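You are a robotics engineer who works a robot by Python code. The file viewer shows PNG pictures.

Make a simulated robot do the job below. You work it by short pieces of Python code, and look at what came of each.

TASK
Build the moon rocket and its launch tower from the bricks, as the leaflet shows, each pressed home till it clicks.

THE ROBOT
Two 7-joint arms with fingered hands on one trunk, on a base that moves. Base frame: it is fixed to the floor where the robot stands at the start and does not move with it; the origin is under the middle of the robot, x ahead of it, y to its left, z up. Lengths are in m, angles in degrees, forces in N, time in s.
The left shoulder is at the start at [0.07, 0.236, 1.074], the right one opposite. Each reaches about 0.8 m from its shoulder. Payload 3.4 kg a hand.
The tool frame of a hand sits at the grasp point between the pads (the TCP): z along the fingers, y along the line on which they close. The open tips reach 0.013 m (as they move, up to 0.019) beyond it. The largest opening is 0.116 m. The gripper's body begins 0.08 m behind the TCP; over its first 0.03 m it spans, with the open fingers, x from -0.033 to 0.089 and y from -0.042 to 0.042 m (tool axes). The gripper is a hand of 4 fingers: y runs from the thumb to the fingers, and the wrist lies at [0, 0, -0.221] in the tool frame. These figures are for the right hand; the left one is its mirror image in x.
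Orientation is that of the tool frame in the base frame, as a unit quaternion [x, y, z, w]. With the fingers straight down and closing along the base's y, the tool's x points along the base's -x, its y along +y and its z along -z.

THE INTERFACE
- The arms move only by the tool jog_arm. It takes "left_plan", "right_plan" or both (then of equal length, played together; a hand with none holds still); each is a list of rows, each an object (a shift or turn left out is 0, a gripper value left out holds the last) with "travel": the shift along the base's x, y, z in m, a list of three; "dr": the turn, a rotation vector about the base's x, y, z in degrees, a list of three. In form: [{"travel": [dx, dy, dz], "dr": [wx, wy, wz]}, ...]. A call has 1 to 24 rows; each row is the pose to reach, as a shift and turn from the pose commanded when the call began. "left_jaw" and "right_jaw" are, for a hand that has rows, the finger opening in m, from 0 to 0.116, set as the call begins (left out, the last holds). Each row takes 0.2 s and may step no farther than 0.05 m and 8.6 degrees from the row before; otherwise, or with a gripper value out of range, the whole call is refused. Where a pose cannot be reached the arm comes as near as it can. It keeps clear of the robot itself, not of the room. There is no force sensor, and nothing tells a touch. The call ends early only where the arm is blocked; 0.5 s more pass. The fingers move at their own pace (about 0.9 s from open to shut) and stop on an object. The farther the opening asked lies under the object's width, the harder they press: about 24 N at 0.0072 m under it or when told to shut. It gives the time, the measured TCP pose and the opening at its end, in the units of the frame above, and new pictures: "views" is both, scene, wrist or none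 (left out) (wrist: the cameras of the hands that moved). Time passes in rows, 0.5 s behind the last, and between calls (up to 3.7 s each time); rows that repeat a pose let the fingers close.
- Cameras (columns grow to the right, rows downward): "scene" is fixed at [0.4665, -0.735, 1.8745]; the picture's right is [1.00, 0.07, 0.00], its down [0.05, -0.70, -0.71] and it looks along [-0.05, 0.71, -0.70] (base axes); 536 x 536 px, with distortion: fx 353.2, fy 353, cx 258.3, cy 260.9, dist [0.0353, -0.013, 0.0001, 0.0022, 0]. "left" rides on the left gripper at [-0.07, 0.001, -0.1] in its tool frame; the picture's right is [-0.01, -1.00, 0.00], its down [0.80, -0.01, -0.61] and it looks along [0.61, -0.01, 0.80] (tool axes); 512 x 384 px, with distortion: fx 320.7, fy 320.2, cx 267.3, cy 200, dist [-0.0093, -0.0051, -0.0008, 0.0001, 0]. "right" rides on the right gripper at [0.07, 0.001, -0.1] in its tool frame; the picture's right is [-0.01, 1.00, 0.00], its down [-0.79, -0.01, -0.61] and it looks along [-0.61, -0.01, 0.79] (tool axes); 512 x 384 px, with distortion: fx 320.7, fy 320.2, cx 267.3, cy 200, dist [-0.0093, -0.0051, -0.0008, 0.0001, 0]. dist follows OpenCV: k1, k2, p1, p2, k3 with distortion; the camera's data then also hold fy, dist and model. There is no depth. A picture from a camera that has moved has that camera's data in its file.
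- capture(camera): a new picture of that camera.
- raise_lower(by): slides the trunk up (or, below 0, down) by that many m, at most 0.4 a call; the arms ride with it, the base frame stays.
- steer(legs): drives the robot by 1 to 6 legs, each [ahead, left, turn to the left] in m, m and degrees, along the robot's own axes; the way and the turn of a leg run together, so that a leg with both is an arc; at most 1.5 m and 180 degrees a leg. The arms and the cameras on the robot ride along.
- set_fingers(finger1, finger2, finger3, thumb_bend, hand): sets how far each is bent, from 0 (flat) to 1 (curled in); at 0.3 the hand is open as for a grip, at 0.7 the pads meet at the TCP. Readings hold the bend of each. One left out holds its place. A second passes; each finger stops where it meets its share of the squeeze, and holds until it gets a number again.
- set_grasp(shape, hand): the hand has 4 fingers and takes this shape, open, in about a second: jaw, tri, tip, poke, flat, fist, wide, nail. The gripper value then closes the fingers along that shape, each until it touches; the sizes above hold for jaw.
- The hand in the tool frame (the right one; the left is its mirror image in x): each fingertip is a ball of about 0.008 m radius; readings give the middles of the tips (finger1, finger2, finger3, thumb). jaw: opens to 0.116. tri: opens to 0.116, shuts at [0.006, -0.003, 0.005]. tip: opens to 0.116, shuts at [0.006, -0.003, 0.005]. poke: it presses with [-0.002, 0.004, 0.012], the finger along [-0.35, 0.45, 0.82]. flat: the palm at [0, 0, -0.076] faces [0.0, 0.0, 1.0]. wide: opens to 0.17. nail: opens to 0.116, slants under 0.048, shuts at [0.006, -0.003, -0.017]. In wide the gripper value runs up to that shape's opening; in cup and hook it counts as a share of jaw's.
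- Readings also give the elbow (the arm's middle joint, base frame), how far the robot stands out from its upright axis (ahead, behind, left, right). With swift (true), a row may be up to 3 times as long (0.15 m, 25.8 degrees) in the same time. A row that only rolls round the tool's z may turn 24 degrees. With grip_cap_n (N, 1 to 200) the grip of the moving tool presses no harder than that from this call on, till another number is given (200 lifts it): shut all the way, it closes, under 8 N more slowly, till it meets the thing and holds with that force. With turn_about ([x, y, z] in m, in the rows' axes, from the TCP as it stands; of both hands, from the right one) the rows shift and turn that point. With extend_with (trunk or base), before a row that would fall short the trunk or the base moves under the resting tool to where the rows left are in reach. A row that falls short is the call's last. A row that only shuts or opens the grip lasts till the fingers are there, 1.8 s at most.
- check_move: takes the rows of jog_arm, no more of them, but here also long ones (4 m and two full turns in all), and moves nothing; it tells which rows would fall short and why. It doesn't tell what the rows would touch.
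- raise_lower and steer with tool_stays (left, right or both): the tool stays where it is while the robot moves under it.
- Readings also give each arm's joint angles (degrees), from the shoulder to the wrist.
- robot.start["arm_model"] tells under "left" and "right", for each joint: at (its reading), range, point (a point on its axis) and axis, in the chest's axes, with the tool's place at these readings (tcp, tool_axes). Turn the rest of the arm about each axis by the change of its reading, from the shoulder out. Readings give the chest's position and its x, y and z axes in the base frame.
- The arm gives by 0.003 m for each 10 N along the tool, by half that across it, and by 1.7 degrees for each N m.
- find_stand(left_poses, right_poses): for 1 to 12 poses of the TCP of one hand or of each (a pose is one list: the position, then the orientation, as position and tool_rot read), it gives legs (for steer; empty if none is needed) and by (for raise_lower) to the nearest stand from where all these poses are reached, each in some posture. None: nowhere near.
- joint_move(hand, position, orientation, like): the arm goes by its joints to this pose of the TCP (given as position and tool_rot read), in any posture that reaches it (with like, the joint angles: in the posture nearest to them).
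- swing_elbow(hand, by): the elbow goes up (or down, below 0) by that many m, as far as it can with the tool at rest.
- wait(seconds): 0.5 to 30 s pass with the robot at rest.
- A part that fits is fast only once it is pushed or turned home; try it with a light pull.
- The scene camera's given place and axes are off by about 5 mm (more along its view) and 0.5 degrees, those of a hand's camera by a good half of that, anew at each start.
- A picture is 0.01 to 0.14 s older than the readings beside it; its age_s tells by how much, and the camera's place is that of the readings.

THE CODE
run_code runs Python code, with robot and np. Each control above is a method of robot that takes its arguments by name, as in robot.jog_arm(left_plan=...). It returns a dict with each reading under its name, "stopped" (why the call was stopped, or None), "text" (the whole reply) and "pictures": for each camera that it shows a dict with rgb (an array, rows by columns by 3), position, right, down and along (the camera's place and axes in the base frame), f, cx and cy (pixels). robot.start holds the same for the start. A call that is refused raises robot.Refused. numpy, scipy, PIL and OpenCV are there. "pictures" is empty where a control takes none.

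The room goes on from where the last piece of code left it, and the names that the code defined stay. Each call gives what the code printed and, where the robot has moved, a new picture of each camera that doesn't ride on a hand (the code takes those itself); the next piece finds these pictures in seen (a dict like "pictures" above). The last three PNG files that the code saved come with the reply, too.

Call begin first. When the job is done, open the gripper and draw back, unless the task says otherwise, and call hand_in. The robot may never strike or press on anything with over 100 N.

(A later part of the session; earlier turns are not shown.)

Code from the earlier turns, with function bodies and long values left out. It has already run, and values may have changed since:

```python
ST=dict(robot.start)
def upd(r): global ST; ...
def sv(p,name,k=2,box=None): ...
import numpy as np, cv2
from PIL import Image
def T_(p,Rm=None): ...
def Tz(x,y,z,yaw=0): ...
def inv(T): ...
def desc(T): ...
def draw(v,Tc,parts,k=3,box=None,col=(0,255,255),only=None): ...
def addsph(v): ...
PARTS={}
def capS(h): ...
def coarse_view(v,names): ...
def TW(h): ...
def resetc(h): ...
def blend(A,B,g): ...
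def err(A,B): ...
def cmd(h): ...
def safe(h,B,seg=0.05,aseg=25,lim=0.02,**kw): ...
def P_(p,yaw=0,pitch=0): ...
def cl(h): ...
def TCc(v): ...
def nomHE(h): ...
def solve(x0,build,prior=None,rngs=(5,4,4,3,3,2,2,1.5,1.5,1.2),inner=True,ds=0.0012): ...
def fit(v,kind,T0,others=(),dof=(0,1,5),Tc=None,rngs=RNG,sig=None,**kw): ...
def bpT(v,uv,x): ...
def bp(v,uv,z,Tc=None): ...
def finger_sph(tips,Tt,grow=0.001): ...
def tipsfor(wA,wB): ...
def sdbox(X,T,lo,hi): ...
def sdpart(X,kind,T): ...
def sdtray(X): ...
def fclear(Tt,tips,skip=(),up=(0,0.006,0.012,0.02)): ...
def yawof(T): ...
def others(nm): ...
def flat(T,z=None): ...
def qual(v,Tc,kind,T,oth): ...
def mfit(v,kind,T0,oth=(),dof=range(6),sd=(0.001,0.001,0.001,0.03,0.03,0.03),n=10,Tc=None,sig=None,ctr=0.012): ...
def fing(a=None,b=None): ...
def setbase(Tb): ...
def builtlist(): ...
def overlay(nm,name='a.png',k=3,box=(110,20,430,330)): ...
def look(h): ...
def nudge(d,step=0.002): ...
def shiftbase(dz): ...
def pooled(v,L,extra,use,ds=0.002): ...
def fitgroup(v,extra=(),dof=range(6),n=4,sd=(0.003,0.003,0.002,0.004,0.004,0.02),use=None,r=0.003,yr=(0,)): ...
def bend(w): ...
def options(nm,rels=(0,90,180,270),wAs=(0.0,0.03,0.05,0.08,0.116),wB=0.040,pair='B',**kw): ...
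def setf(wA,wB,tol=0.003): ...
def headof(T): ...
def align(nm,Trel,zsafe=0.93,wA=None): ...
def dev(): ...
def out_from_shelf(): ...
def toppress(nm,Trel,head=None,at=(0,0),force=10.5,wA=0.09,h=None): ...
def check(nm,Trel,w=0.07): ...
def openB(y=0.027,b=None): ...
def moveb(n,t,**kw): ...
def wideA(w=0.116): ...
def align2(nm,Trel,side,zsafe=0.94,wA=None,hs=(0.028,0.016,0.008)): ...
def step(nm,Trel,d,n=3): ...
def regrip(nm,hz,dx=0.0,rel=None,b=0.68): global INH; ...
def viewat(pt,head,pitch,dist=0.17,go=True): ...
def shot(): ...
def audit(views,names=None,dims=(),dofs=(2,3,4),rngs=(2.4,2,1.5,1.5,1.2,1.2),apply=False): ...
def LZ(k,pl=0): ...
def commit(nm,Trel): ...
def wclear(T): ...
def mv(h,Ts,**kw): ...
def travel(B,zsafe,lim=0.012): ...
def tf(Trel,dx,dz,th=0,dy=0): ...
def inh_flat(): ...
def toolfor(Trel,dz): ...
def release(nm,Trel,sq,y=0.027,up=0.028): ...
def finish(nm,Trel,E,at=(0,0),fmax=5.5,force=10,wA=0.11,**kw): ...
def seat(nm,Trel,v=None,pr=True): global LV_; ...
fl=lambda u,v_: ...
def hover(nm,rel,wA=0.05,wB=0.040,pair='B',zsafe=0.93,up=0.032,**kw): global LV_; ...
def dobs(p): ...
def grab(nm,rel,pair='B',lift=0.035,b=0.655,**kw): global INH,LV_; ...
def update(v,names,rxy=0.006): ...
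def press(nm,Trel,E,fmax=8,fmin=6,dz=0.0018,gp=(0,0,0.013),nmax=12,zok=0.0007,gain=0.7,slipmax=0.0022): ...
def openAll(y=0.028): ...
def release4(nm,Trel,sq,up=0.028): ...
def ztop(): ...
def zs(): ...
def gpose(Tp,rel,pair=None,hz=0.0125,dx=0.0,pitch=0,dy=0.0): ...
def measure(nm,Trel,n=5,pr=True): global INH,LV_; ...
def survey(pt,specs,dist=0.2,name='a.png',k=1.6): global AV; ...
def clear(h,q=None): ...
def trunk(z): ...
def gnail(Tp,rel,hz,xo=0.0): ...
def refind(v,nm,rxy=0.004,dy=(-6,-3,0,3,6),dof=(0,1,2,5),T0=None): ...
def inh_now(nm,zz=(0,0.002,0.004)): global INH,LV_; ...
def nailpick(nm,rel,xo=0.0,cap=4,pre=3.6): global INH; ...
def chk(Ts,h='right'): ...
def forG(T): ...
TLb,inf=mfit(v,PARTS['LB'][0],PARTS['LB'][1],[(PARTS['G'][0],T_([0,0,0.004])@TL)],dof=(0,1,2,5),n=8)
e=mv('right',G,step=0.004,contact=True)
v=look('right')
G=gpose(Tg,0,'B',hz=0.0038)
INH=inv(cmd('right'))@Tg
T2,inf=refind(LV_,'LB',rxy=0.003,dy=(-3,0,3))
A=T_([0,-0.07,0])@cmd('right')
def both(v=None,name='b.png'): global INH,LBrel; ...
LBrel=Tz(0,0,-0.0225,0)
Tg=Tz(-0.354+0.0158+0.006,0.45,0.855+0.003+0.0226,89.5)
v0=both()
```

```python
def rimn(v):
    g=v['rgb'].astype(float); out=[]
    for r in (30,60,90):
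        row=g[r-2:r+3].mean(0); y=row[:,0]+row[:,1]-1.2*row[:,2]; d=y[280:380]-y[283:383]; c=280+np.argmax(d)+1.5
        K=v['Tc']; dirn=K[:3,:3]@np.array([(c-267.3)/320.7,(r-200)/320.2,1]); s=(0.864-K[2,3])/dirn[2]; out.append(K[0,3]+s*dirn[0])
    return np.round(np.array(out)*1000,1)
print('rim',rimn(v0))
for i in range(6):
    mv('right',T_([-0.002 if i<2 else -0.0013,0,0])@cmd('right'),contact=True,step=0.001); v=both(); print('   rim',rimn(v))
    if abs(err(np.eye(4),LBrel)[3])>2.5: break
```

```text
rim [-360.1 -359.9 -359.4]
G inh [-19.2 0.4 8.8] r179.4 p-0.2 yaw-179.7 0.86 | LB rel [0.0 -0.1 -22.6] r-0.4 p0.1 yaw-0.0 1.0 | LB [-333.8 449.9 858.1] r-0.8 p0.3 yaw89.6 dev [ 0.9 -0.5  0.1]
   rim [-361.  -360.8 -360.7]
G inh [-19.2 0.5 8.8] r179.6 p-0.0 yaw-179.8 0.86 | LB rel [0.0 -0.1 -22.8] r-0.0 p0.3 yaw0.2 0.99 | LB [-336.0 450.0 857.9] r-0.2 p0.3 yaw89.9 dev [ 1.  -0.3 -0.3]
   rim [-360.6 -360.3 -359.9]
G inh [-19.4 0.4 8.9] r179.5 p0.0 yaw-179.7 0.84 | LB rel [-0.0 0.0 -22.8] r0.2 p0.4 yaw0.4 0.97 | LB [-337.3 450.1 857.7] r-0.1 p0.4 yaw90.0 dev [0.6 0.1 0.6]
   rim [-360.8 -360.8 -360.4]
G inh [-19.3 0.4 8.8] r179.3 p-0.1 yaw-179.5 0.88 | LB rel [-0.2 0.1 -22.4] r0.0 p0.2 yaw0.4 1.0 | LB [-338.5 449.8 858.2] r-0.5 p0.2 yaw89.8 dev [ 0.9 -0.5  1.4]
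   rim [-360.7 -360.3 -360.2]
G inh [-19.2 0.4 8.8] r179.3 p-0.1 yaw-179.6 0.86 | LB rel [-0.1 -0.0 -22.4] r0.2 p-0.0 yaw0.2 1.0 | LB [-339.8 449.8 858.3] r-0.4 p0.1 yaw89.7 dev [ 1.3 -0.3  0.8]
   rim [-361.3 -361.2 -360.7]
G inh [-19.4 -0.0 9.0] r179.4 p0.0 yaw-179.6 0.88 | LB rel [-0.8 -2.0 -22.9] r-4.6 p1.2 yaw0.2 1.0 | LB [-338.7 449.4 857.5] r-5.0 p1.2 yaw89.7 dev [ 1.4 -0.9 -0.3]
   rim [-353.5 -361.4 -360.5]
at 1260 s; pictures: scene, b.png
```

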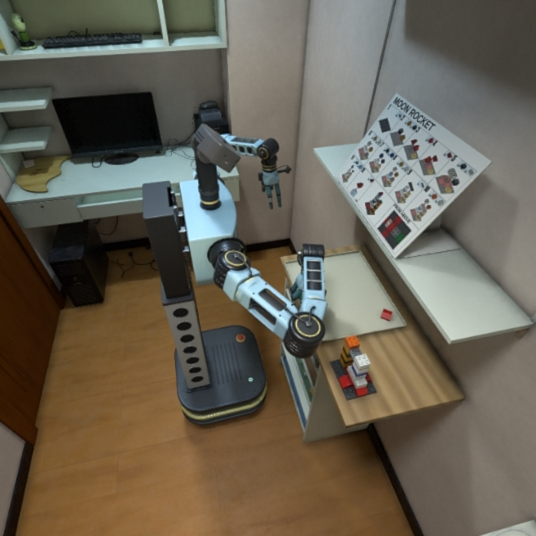

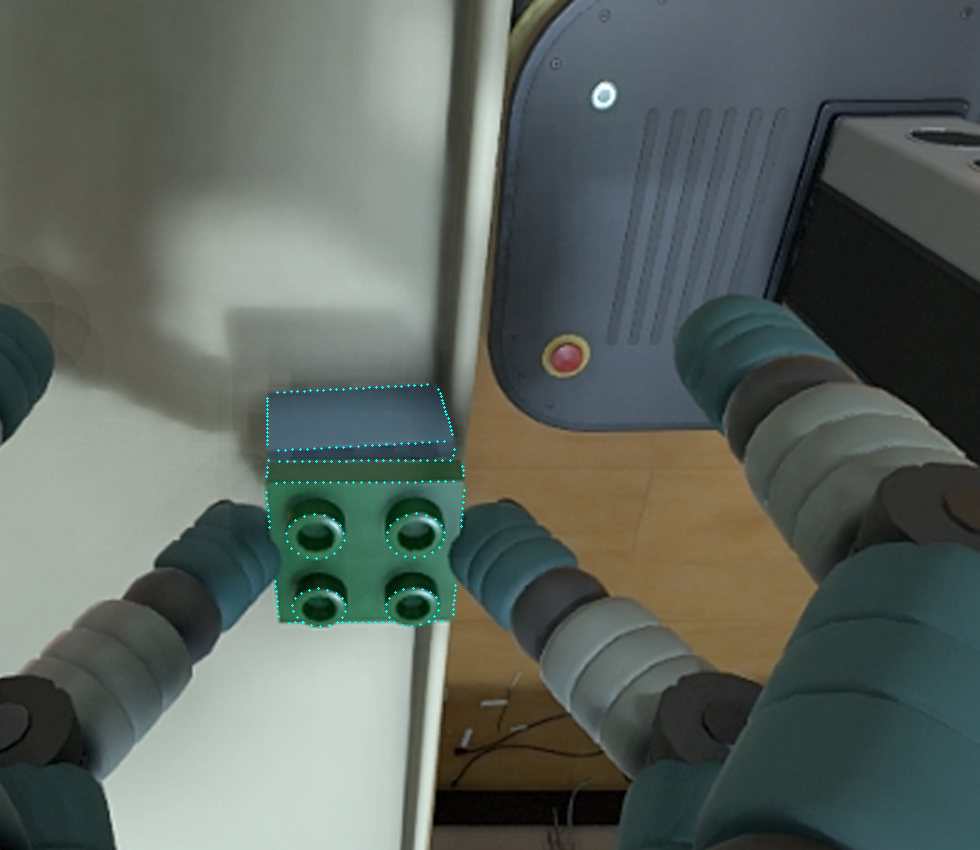

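```python
for i in range(2):
    mv('right',T_([-0.0009,0,0.0005])@cmd('right'),contact=True,step=0.001); v=both(name='c%d.png'%i); print('   rim',rimn(v))
```

```text
G inh [-19.3 -0.1 8.7] r179.2 p0.3 yaw-179.4 0.86 | LB rel [-1.3 -3.6 -23.0] r-8.2 p2.0 yaw-0.2 0.96 | LB [-337.8 448.8 858.2] r-8.8 p1.7 yaw89.1 dev [0.4 0.7 0.9]
   rim [-353.1 -360.5 -360.3]
G inh [-19.6 -0.2 8.8] r179.0 p2.0 yaw-179.5 0.88 | LB rel [-1.9 -4.2 -22.5] r-9.0 p2.6 yaw0.7 0.89 | LB [-337.9 449.1 859.1] r-9.9 p0.6 yaw90.0 dev [ 0.7  0.3 -0.1]
   rim [-360.7 -360.4 -360.4]
at 1261 s; pictures: scene, c0.png, c1.png
```

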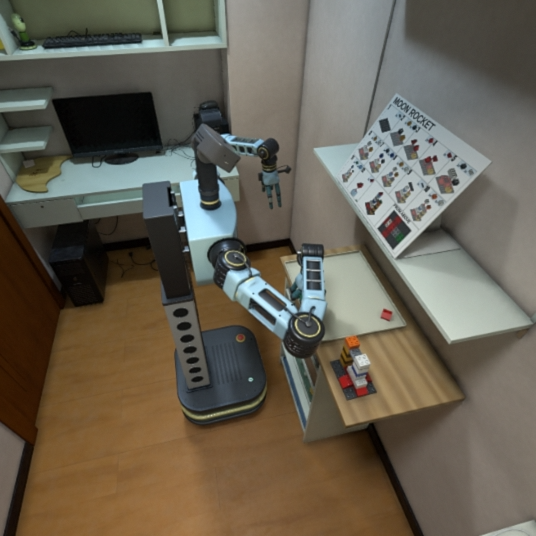

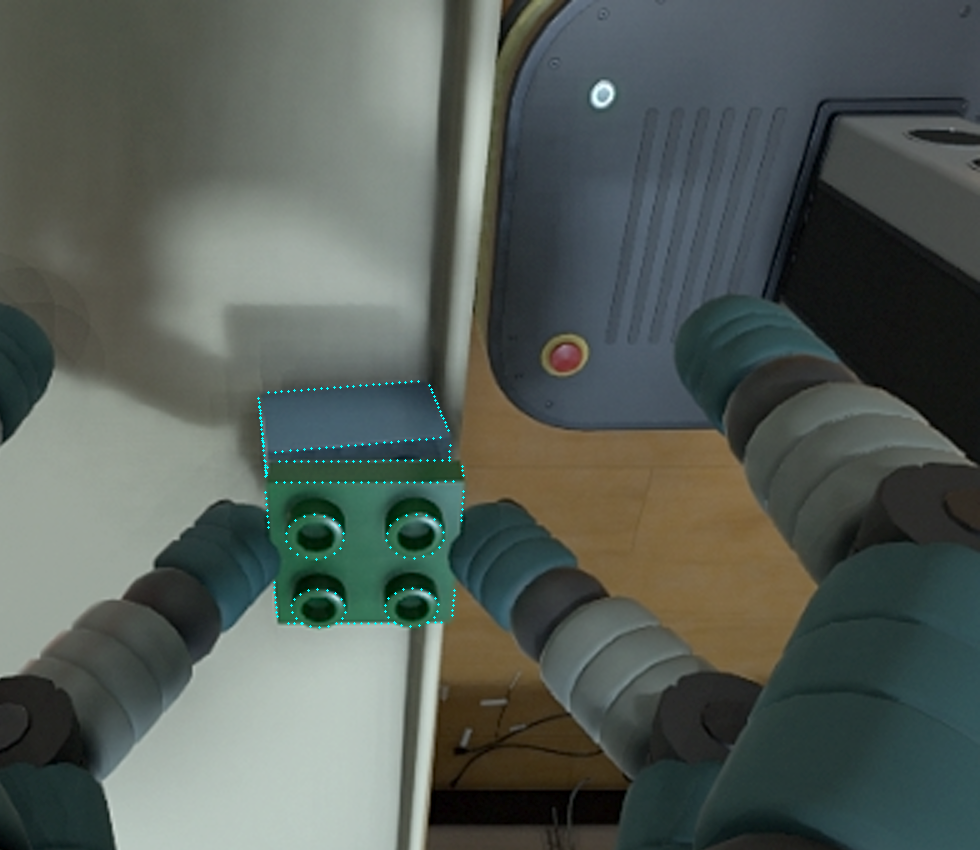

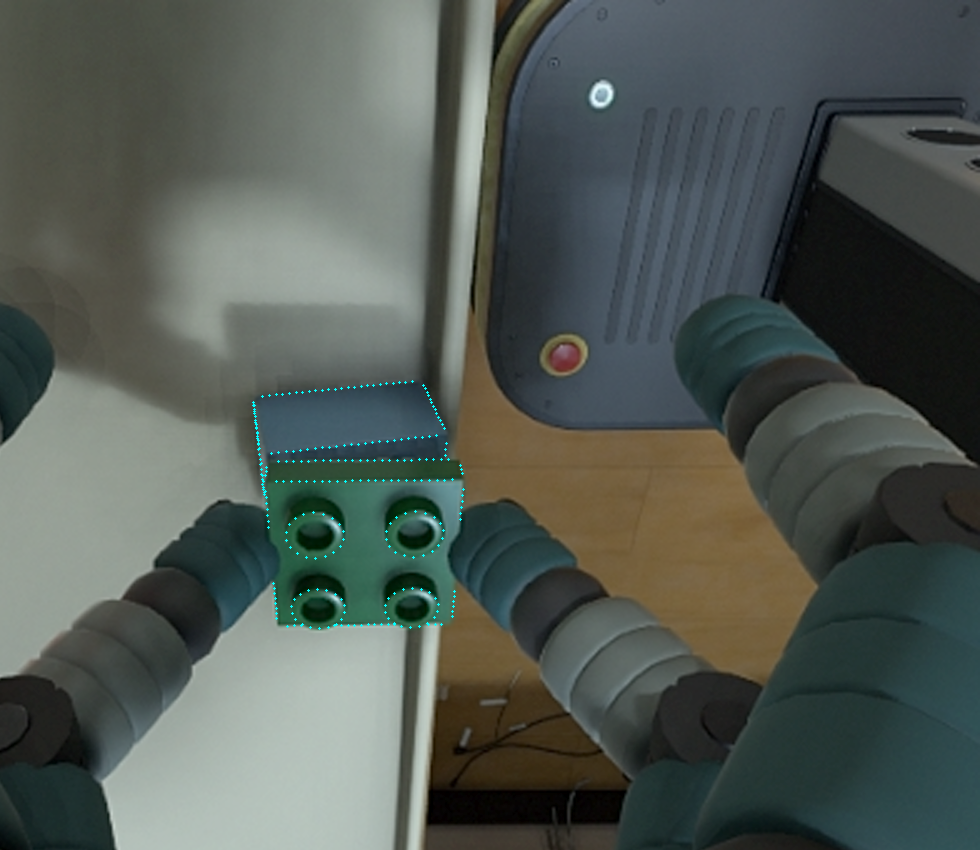

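```python
for i in range(2):
    mv('right',T_([-0.0007,0,0.0012])@cmd('right'),contact=True,step=0.001); v=both(name='c%d.png'%i); print('   rim',rimn(v))
```

```text
G inh [-19.6 -0.4 8.7] r178.8 p2.1 yaw-179.6 0.85 | LB rel [-2.2 -4.7 -22.3] r-9.5 p2.7 yaw0.9 0.92 | LB [-337.9 448.9 860.6] r-10.6 p0.6 yaw90.3 dev [ 1.3  0.4 -1.1]
   rim [-361.2 -360.9 -360.5]
G inh [-19.6 -0.6 8.6] r178.7 p1.9 yaw-179.7 0.88 | LB rel [-0.9 -6.4 -24.7] r-15.5 p2.7 yaw-0.6 0.98 | LB [-336.6 450.2 859.6] r-16.6 p0.8 yaw88.9 dev [1.4 0.7 0.4]
   rim [-361.  -360.6 -360.2]
at 1263 s; pictures: scene, c0.png, c1.png
```

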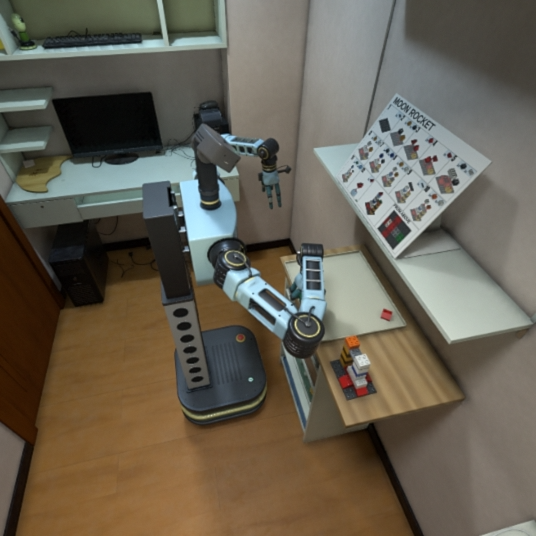

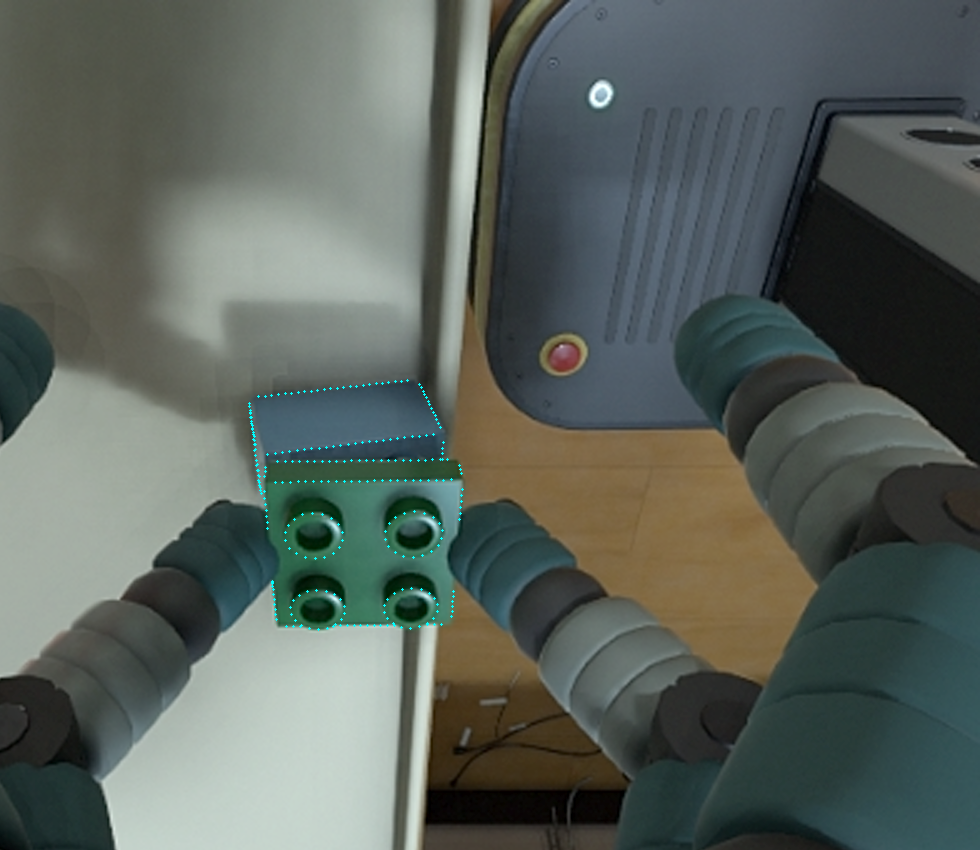

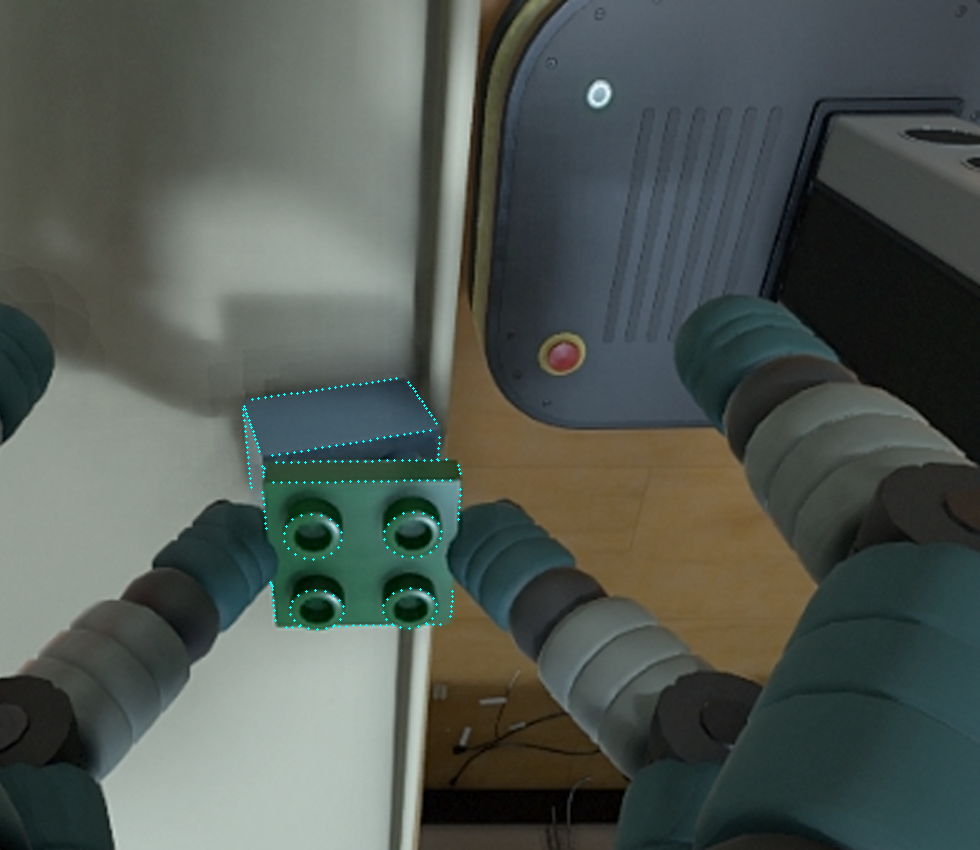

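```python
mv('right',T_([0,0,0.003])@cmd('right'),contact=True,step=0.001); sv(look('right'),'c0.png',2.5,(120,0,512,340))
mv('right',T_([0,0,0.004])@cmd('right'),contact=True,step=0.002); inh_now('G',(0,0.001)); sv(LV_,'c1.png',2.5,(120,0,512,340))
```

```text
inh [-19.3 -0.3 8.8] r179.6 p0.3 yaw-179.7 0.89 z 891.0 [[52.9, 5.2], [20.8, 5.4], [-21.9, 6.6], [-52.6, 5.3]]
at 1264 s; pictures: scene, c0.png, b.png, c1.png
```

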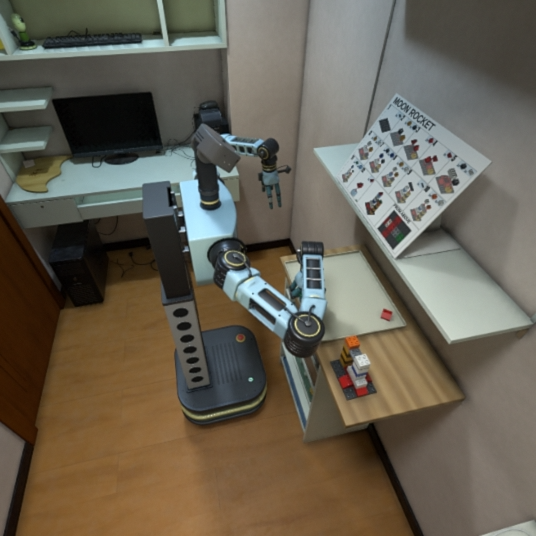

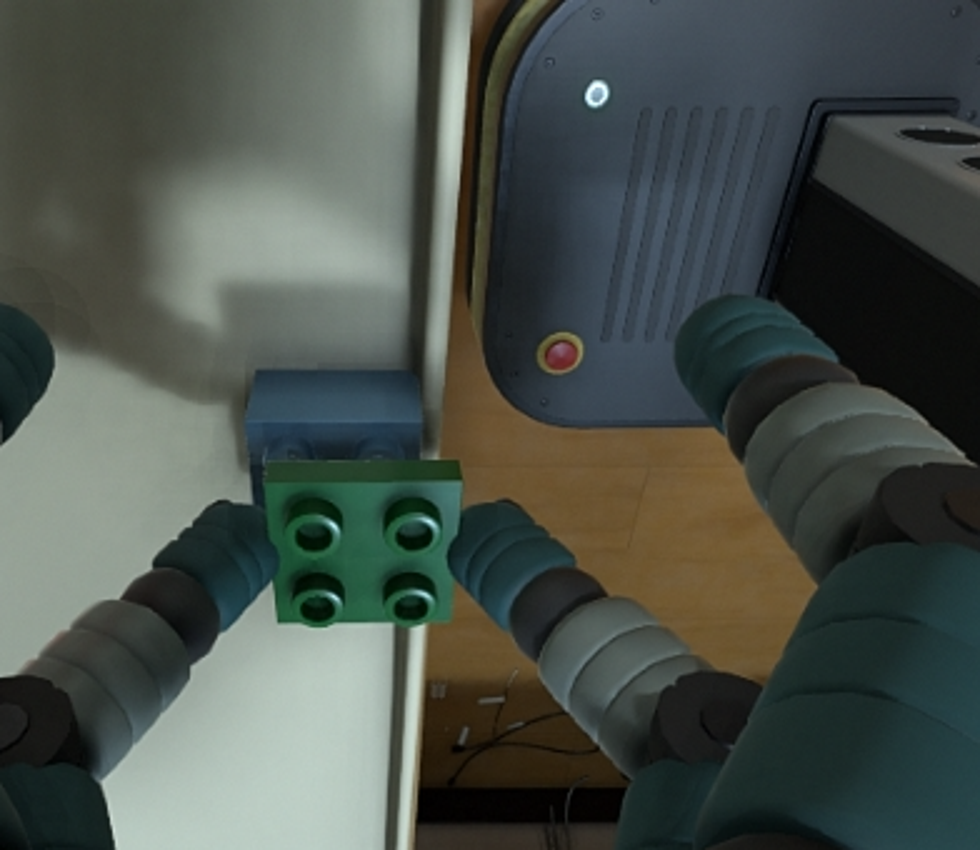

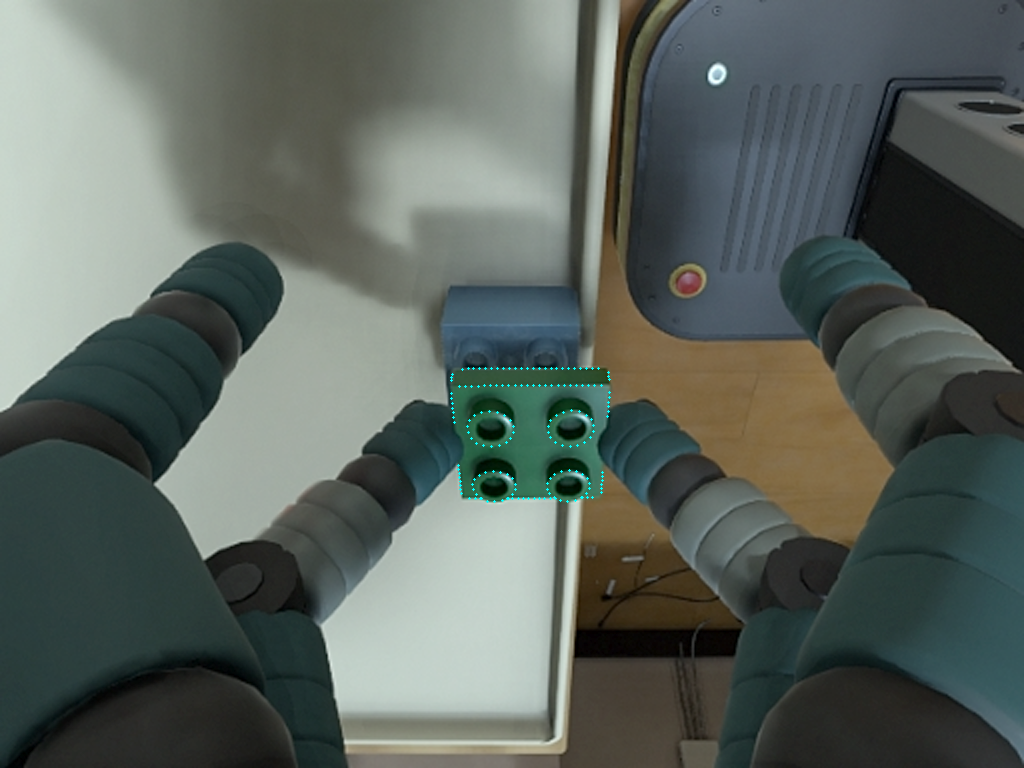

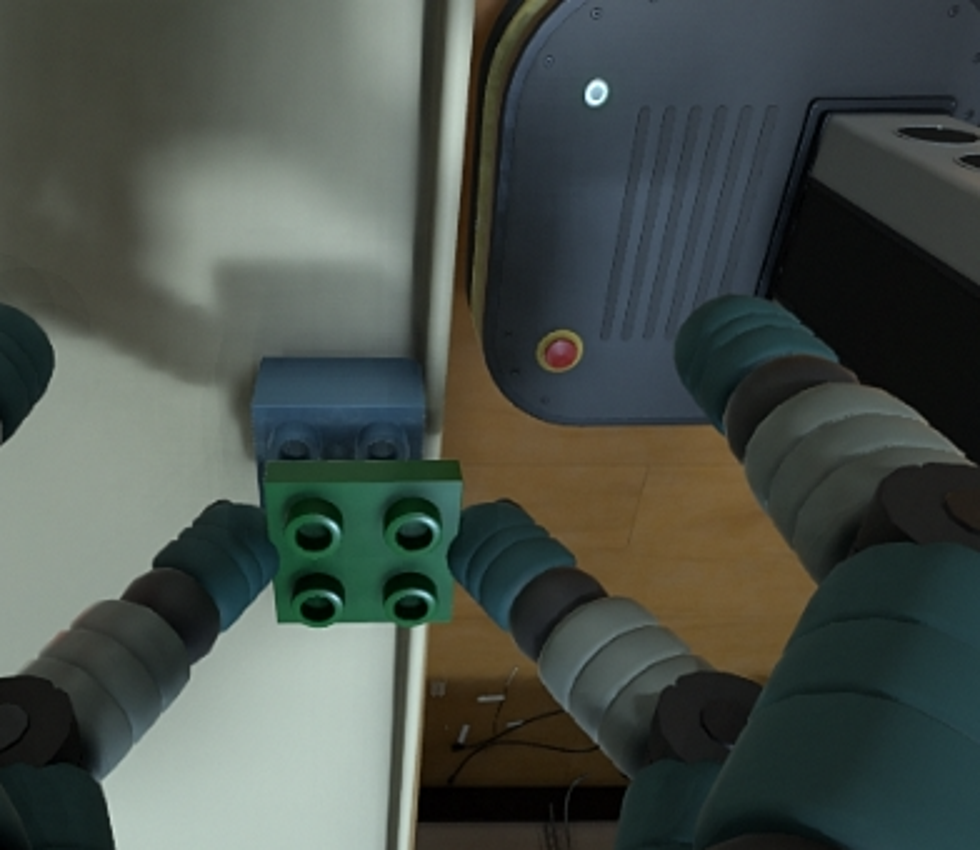

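```python
T2,inf=refind(LV_,'LB',rxy=0.004,T0=Tz(-0.337,0.450,0.855,89.5)); print('LB',desc(T2),inf); PARTS['LB'][1]=flat(T2,0.855)
mv('right',P_([-0.28,0.48,0.915],92,0),step=0.015,contact=True)
moveb(-0.677,0.519); inh_now('G',(0,0.001))
safe('right',P_([-0.287,0.37,1.02],92,0),seg=0.06,lim=0.012,step=0.025); trunk(1.19); inh_now('G',(0,0.001))
TR=Tz(0.048,0,LZ(6,1),0); print(zs(),desc(toolfor(TR,0.016)))
safe('right',toolfor(TR,0.034),seg=0.08,lim=0.012,step=0.025)
E=align('G',TR,zsafe=1.0); cl('right')
```

```text
LB [-339.1 450.1 855.0] r0.0 p0.0 yaw89.3 {'n': 134, 'inl': 0.65, 'med': 0.2, 'q': 2.18}
base [-0.674   0.5213  0.    ] 17.8 None
inh [-19.3 -0.3 8.9] r179.5 p0.2 yaw-179.6 0.89 z 908.3 [[52.9, 5.2], [20.8, 5.4], [-21.9, 6.6], [-52.6, 5.3]]
chest 1.191 left z 1.0452
inh [-19.4 -0.3 8.9] r179.8 p0.2 yaw-179.7 0.89 z 1013.0 [[52.9, 5.2], [20.8, 5.4], [-21.9, 6.6], [-52.6, 5.3]]
1.0229 [-289.7 161.4 1004.2] r180.0 p-0.0 yaw-88.5
  off [0.7 0.7 17.1] r-0.0 p-0.2 yaw0.3 | inhand [-19.1 -0.3 8.7] r179.7 p0.1 yaw-179.6 0.88 | base [-288.0 131.6 850.1] r-0.2 p0.1 yaw90.9 0.85
  off [-0.2 -0.8 7.8] r-0.5 p-0.2 yaw-0.1 | inhand [-19.3 -0.3 8.8] r179.8 p0.3 yaw-179.7 0.88 | base [-289.1 132.0 850.1] r0.1 p0.1 yaw91.2 0.84
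  off [0.3 -0.5 6.4] r-0.2 p-0.3 yaw-0.1 | inhand [-19.3 -0.3 8.8] r179.7 p0.3 yaw-179.7 0.88 | base [-289.6 131.6 849.6] r0.1 p0.2 yaw91.2 0.85
  off [0.6 -0.1 5.9] r0.1 p-0.4 yaw-0.1 | inhand [-19.3 -0.3 8.8] r179.8 p0.3 yaw-179.7 0.88 | base [-288.8 130.6 849.6] r-0.2 p0.3 yaw91.3 0.85
  off [0.3 -0.2 5.2] r-0.0 p-0.1 yaw0.1 | inhand [-19.3 -0.3 8.8] r179.8 p0.3 yaw-179.7 0.88 | base [-288.7 130.7 850.1] r-0.3 p0.2 yaw91.2 0.84
right W [-0.2884  0.1613  0.9925] z [-0.001 -0.008 -1.   ] x [ 0.033 -0.999  0.008] w 0.0901 q [79.3, 85.6, -74.3, 120.7, -88.5, 94.9, 33.4] el [-0.55  0.01  1.19] stop None
   clear {'up': 0.298, 'fore': 0.044, 'hand': 0.044, 'cam': 0.106, 'upM': 0.272, 'foreM': 0.18}
at 1283 s; pictures: scene, b.png, p.png
```

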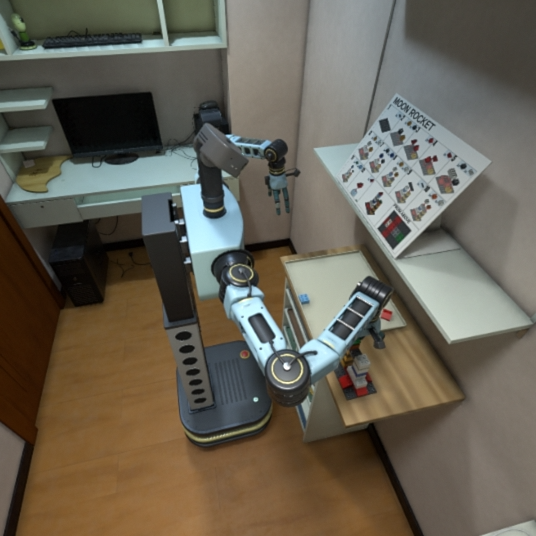

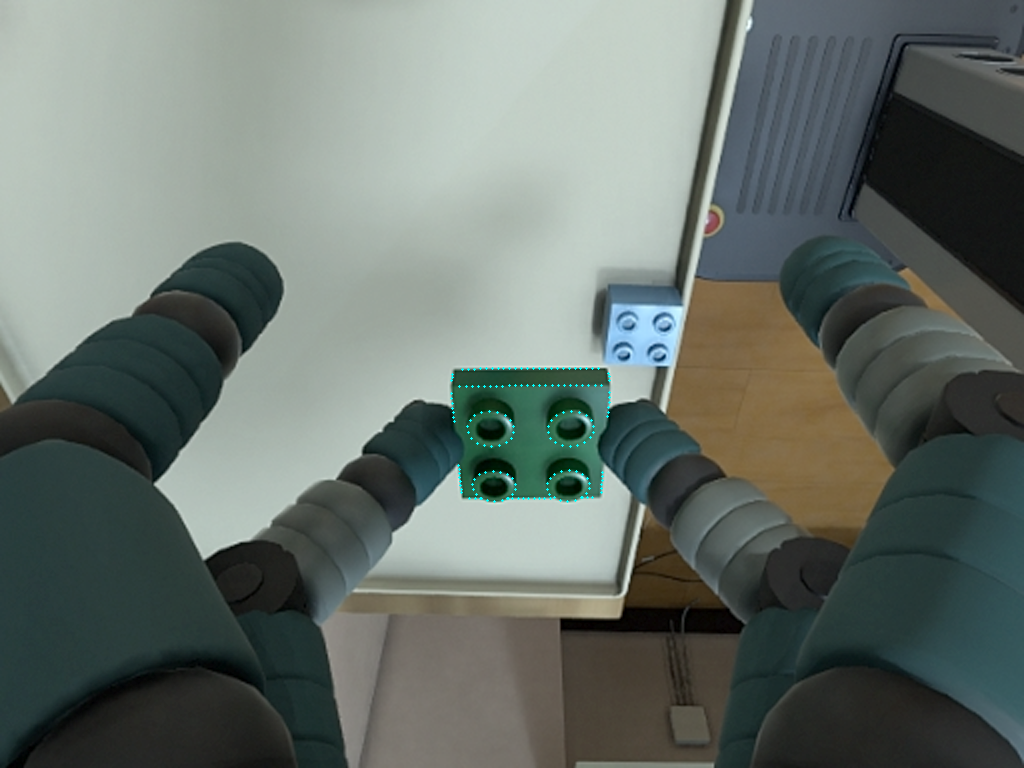

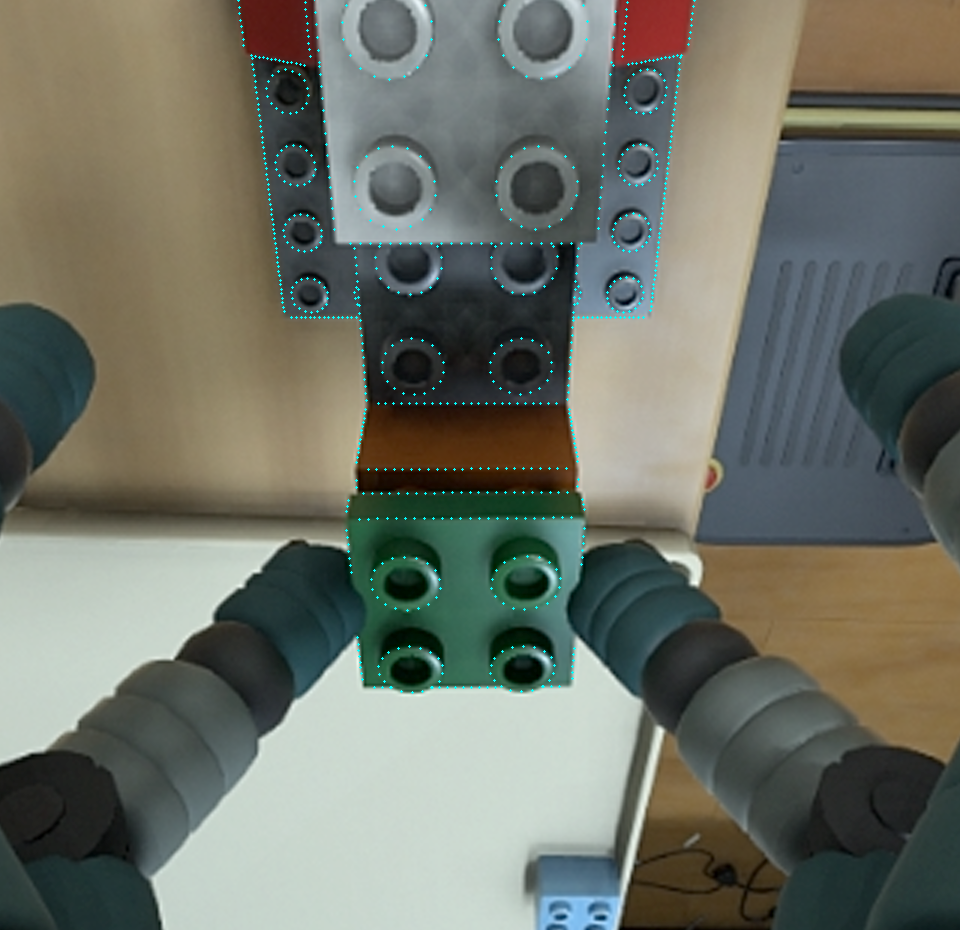

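```python
E,sq=press('G',TR,E,fmax=2.3,fmin=2,dz=0.0013,gp=(0,0,0.004),slipmax=0.001)
assert E[2,3]<0.004
E=release('G',TR,sq)
assert E[2,3]<0.0039 and np.abs(E[:2,3]).max()<0.001
toppress('G',TR,force=10,wA=0.11); E=check('G',TR)
if E[2,3]<0.0006: commit('G',TR); print('committed')
```

```text
press [-0.3 0.1 3.8] r-0.1 p-0.2 yaw0.4 give 0.1 / 0.0 slip 0.0
   press [0.1 -0.0 3.6] r-0.0 p-0.5 yaw0.0 give 1.1 / 1.3 slip 0.2
   press [0.1 -0.1 3.3] r-0.1 p0.0 yaw0.0 give 1.6 / 3.2 slip 0.6
   press [0.2 -0.1 3.1] r-0.3 p-0.0 yaw0.0 give 2.2 / 2.2 slip 1.0
   opened 1 [ 30.2 -32. ]
  seat G [0.3 -0.1 2.8] r-0.0 p0.2 yaw-0.0 0.91 | xy fixed [-0.0 0.0 3.2] r0.4 p0.4 yaw0.0 0.9 | base [-288.6 131.8 851.3] r-0.1 p-0.1 yaw91.1 0.85
   top press [ 6.1  7.6 11.3] travel 11.9 [-1.8  3.1 11.3  0.7 -0.6  0.1]
  tips [[60.1, 5.1], [41.8, 4.6], [-41.8, 4.9], [-59.2, 5.5]] [0.35, 0.47, 0.46, 0.35]
  seat G [0.4 -0.2 -0.5] r0.4 p0.1 yaw0.0 0.91 | xy fixed [-0.0 0.0 -0.1] r1.1 p0.4 yaw0.0 0.85 | base [-289.7 132.0 850.1] r0.0 p-0.0 yaw91.1 0.81
committed
at 1296 s; pictures: scene, p.png, r.png
```

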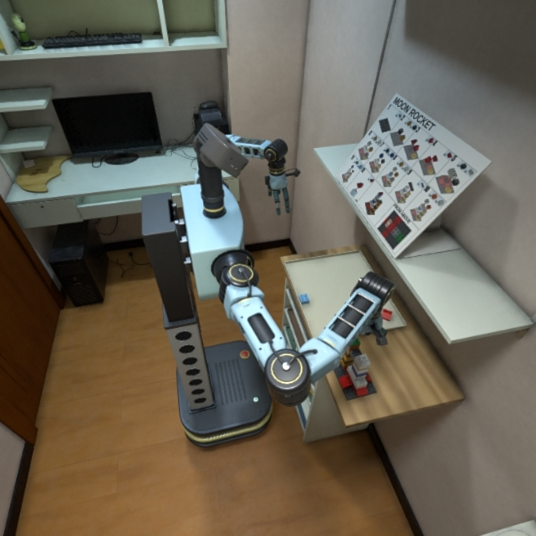

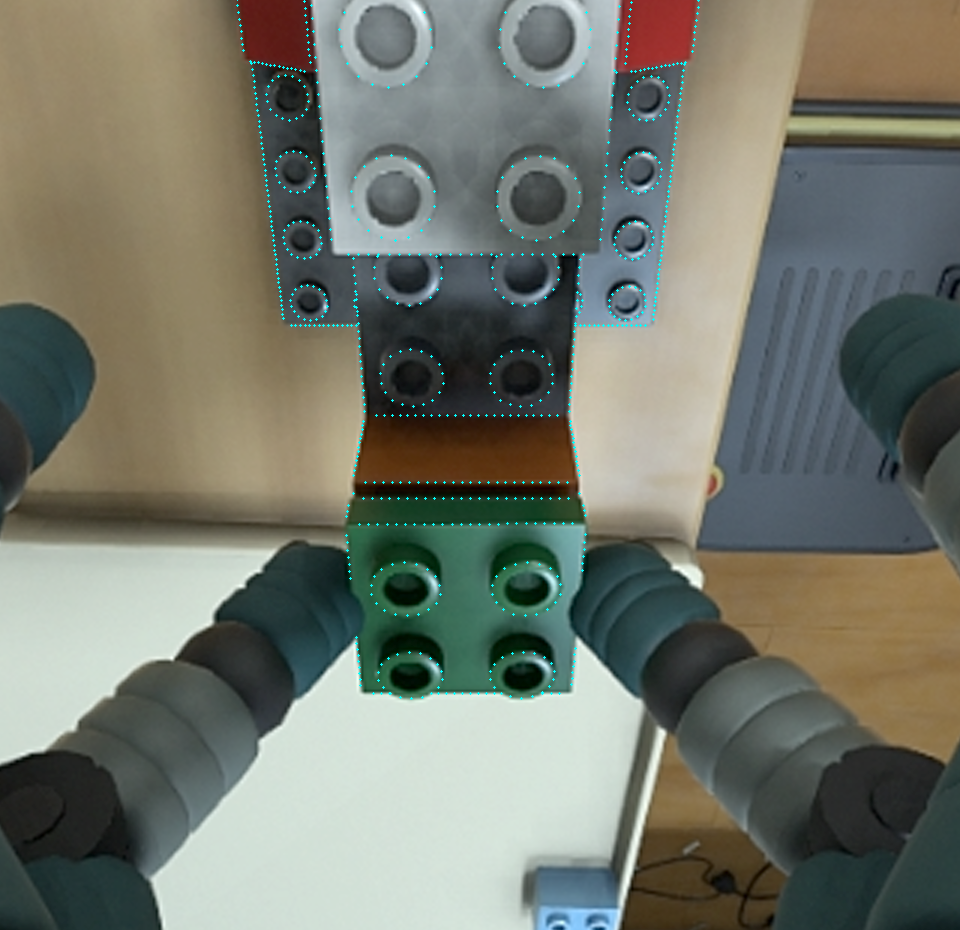

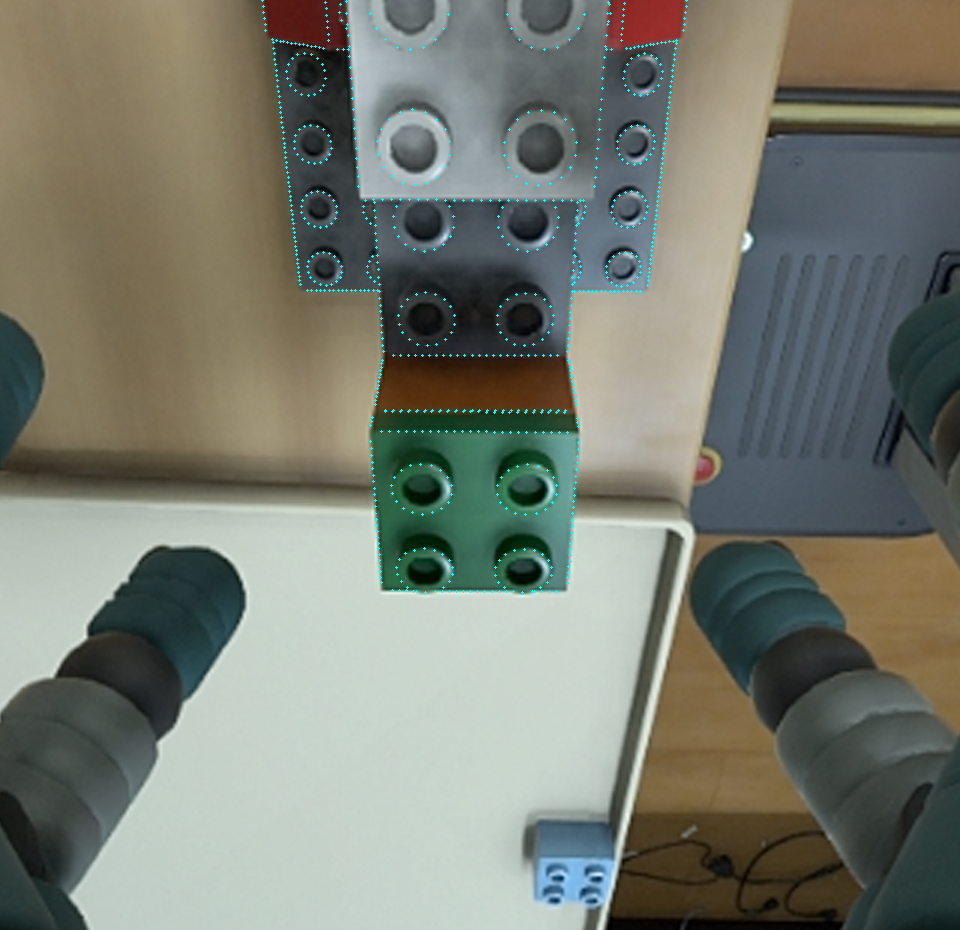

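```python
mv('right',T_([0,0,0.02])@cmd('right'),step=0.02)
safe('right',P_([-0.29,0.38,1.03],92,0),seg=0.1,lim=0.012); safe('right',P_([-0.30,0.44,0.96],170,0),seg=0.1,aseg=45,lim=0.012)
G=gpose(PARTS['LB'][1],90,'B',hz=0.012); chk([T_([0,0,0.03])@G,G])
hover('LB',90,wA=0.05,wB=0.04,hz=0.012,zsafe=0.93,up=0.03)
print(fclear(gpose(PARTS['LB'][1],90,'B',hz=0.012),np.array(ST['right_fingertips']),skip=['LB']))
```

```text
every row is in reach
right fingertips at the last pose, as now bent (base frame): [[0.632, 0.057, 0.867], [0.592, 0.061, 0.867], [0.566, 0.145, 0.867], [0.597, 0.17, 0.867]]
LB [-338.5 449.4 854.8] r0.0 p0.0 yaw88.8 {'n': 254, 'inl': 0.92, 'med': 0.13, 'q': 3.9} moved [ 0.7 -0.6 -0.2  0.   0.  -0.5]
right W [-0.3206  0.4504  0.9014] z [-0.004  0.003 -1.   ] x [ 1.    -0.01  -0.004] w 0.0536 q [71.9, 35.3, -87.0, 120.7, -106.5, 90.8, -4.5] el [-0.38  0.15  1.13] stop None
   clear {'up': 0.132, 'fore': 0.094, 'hand': 0.094, 'cam': 0.164, 'upM': 0.093, 'foreM': 0.098}
[('tray', 2.4)]
at 1307 s; pictures: scene, h.png
```

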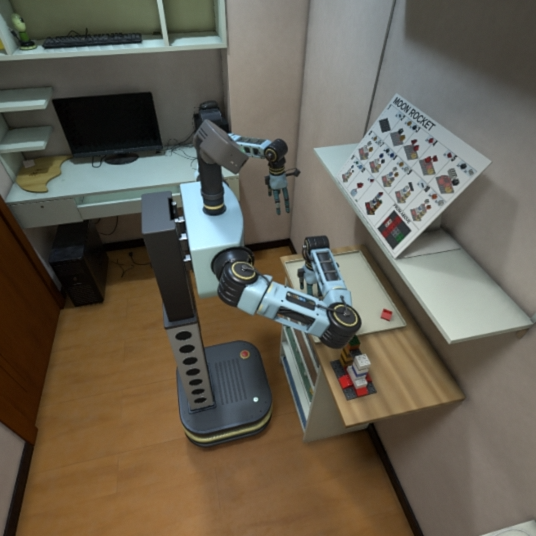

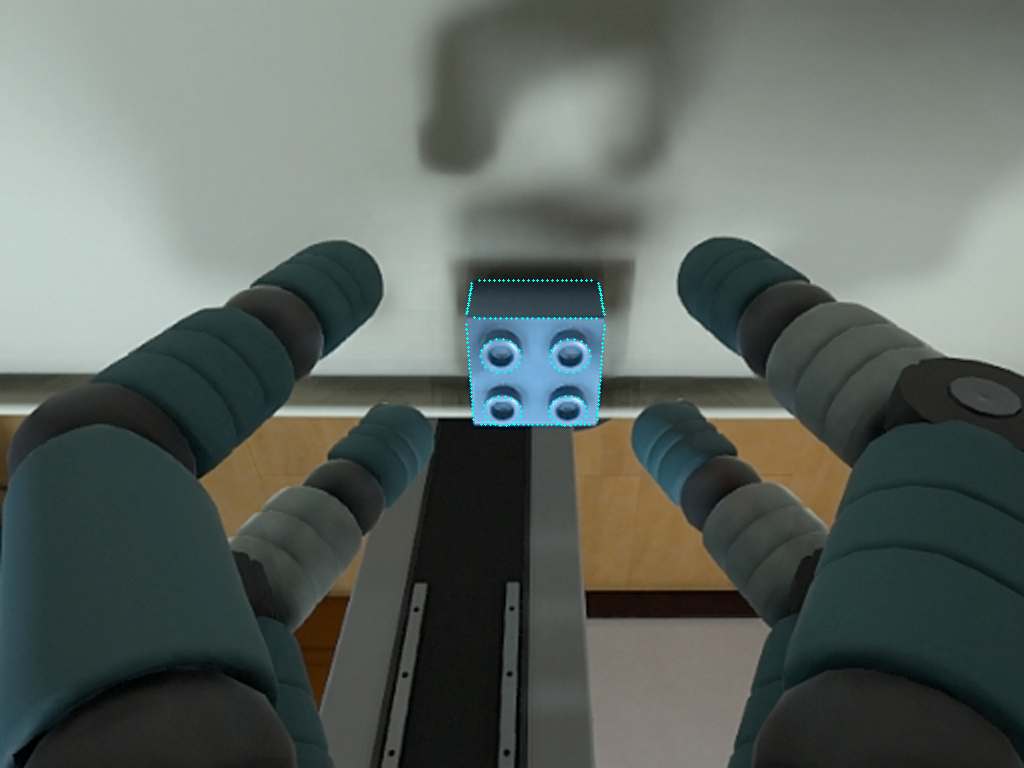

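```python
grab('LB',90,hz=0.012,lift=0.031,b=0.638); wideA(0.1)
safe('right',P_([-0.29,0.42,0.95],135,0),seg=0.1,aseg=45,lim=0.012); safe('right',P_([-0.29,0.37,1.03],92,0),seg=0.1,aseg=45,lim=0.012)
TR=Tz(-0.016,0,LZ(6,1),-90); print(zs(),headof(toolfor(TR,0.016))); E=align('LB',TR,zsafe=zs()); cl('right')
```

```text
at grasp [-0.4  1.7  0.2  0.2  0.2  0.1] [ 0.5 -0.5 -0.3 -0.   0.  -0.1] 0.88
  tips [[33.9, 5.9], [22.2, 3.6], [-21.3, 3.4], [-33.8, 5.7]] [0.52, 0.61, 0.61, 0.52]
  tips [[33.9, 5.9], [21.9, 6.8], [-20.6, 7.7], [-33.8, 5.7]] [0.52, 0.6, 0.6, 0.52]
  held [-18.7 0.1 18.1] r-180.0 p-0.3 yaw-89.8 {'n': 244, 'inl': 0.9, 'med': 0.17, 'sd': [0.1, 0.2, 0.3, 6.4, 8.3, 5.6], 'q': 4.28}
1.0292999999999999 91.29069830831577
  off [-0.9 -0.6 20.8] r-0.8 p4.3 yaw0.3 | inhand [-18.0 -0.1 14.0] r179.2 p-4.1 yaw-90.2 0.38 | base [-288.1 131.9 850.2] r-0.3 p0.0 yaw91.2 0.83
  off [0.8 0.6 6.8] r3.6 p1.1 yaw-1.0 | inhand [-19.4 -1.5 15.2] r-177.2 p-5.3 yaw-89.2 0.34 | base [-288.0 132.9 850.4] r-0.1 p-0.1 yaw91.3 0.85
  off [0.9 0.3 5.7] r-1.3 p-0.5 yaw-1.0 | inhand [-19.4 -1.8 15.4] r-179.5 p-4.7 yaw-88.4 0.35 | base [-288.3 130.5 850.1] r-0.2 p0.8 yaw91.4 0.83
  off [2.3 -0.9 6.5] r-1.6 p-0.6 yaw1.9 | inhand [-18.4 -3.8 14.5] r179.9 p-4.4 yaw-90.2 0.91 | base [-289.6 132.4 850.7] r0.2 p-0.0 yaw91.3 0.84
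  off [-0.1 0.4 5.8] r-0.1 p-0.0 yaw-0.1 | inhand [-18.7 -3.9 14.8] r179.9 p-4.3 yaw-89.9 0.89 | base [-289.1 132.6 850.6] r0.1 p-0.2 yaw91.2 0.87
right W [-0.2939  0.0988  0.999 ] z [ 0.078 -0.001 -0.997] x [ 0.019 -1.     0.003] w 0.1007 q [73.0, 96.0, -68.7, 118.2, -88.2, 88.9, 21.6] el [-0.6   0.01  1.2 ] stop None
   clear {'up': 0.345, 'fore': 0.065, 'hand': 0.063, 'cam': 0.111, 'upM': 0.301, 'foreM': 0.183}
at 1326 s; pictures: scene, g.png, p.png
```

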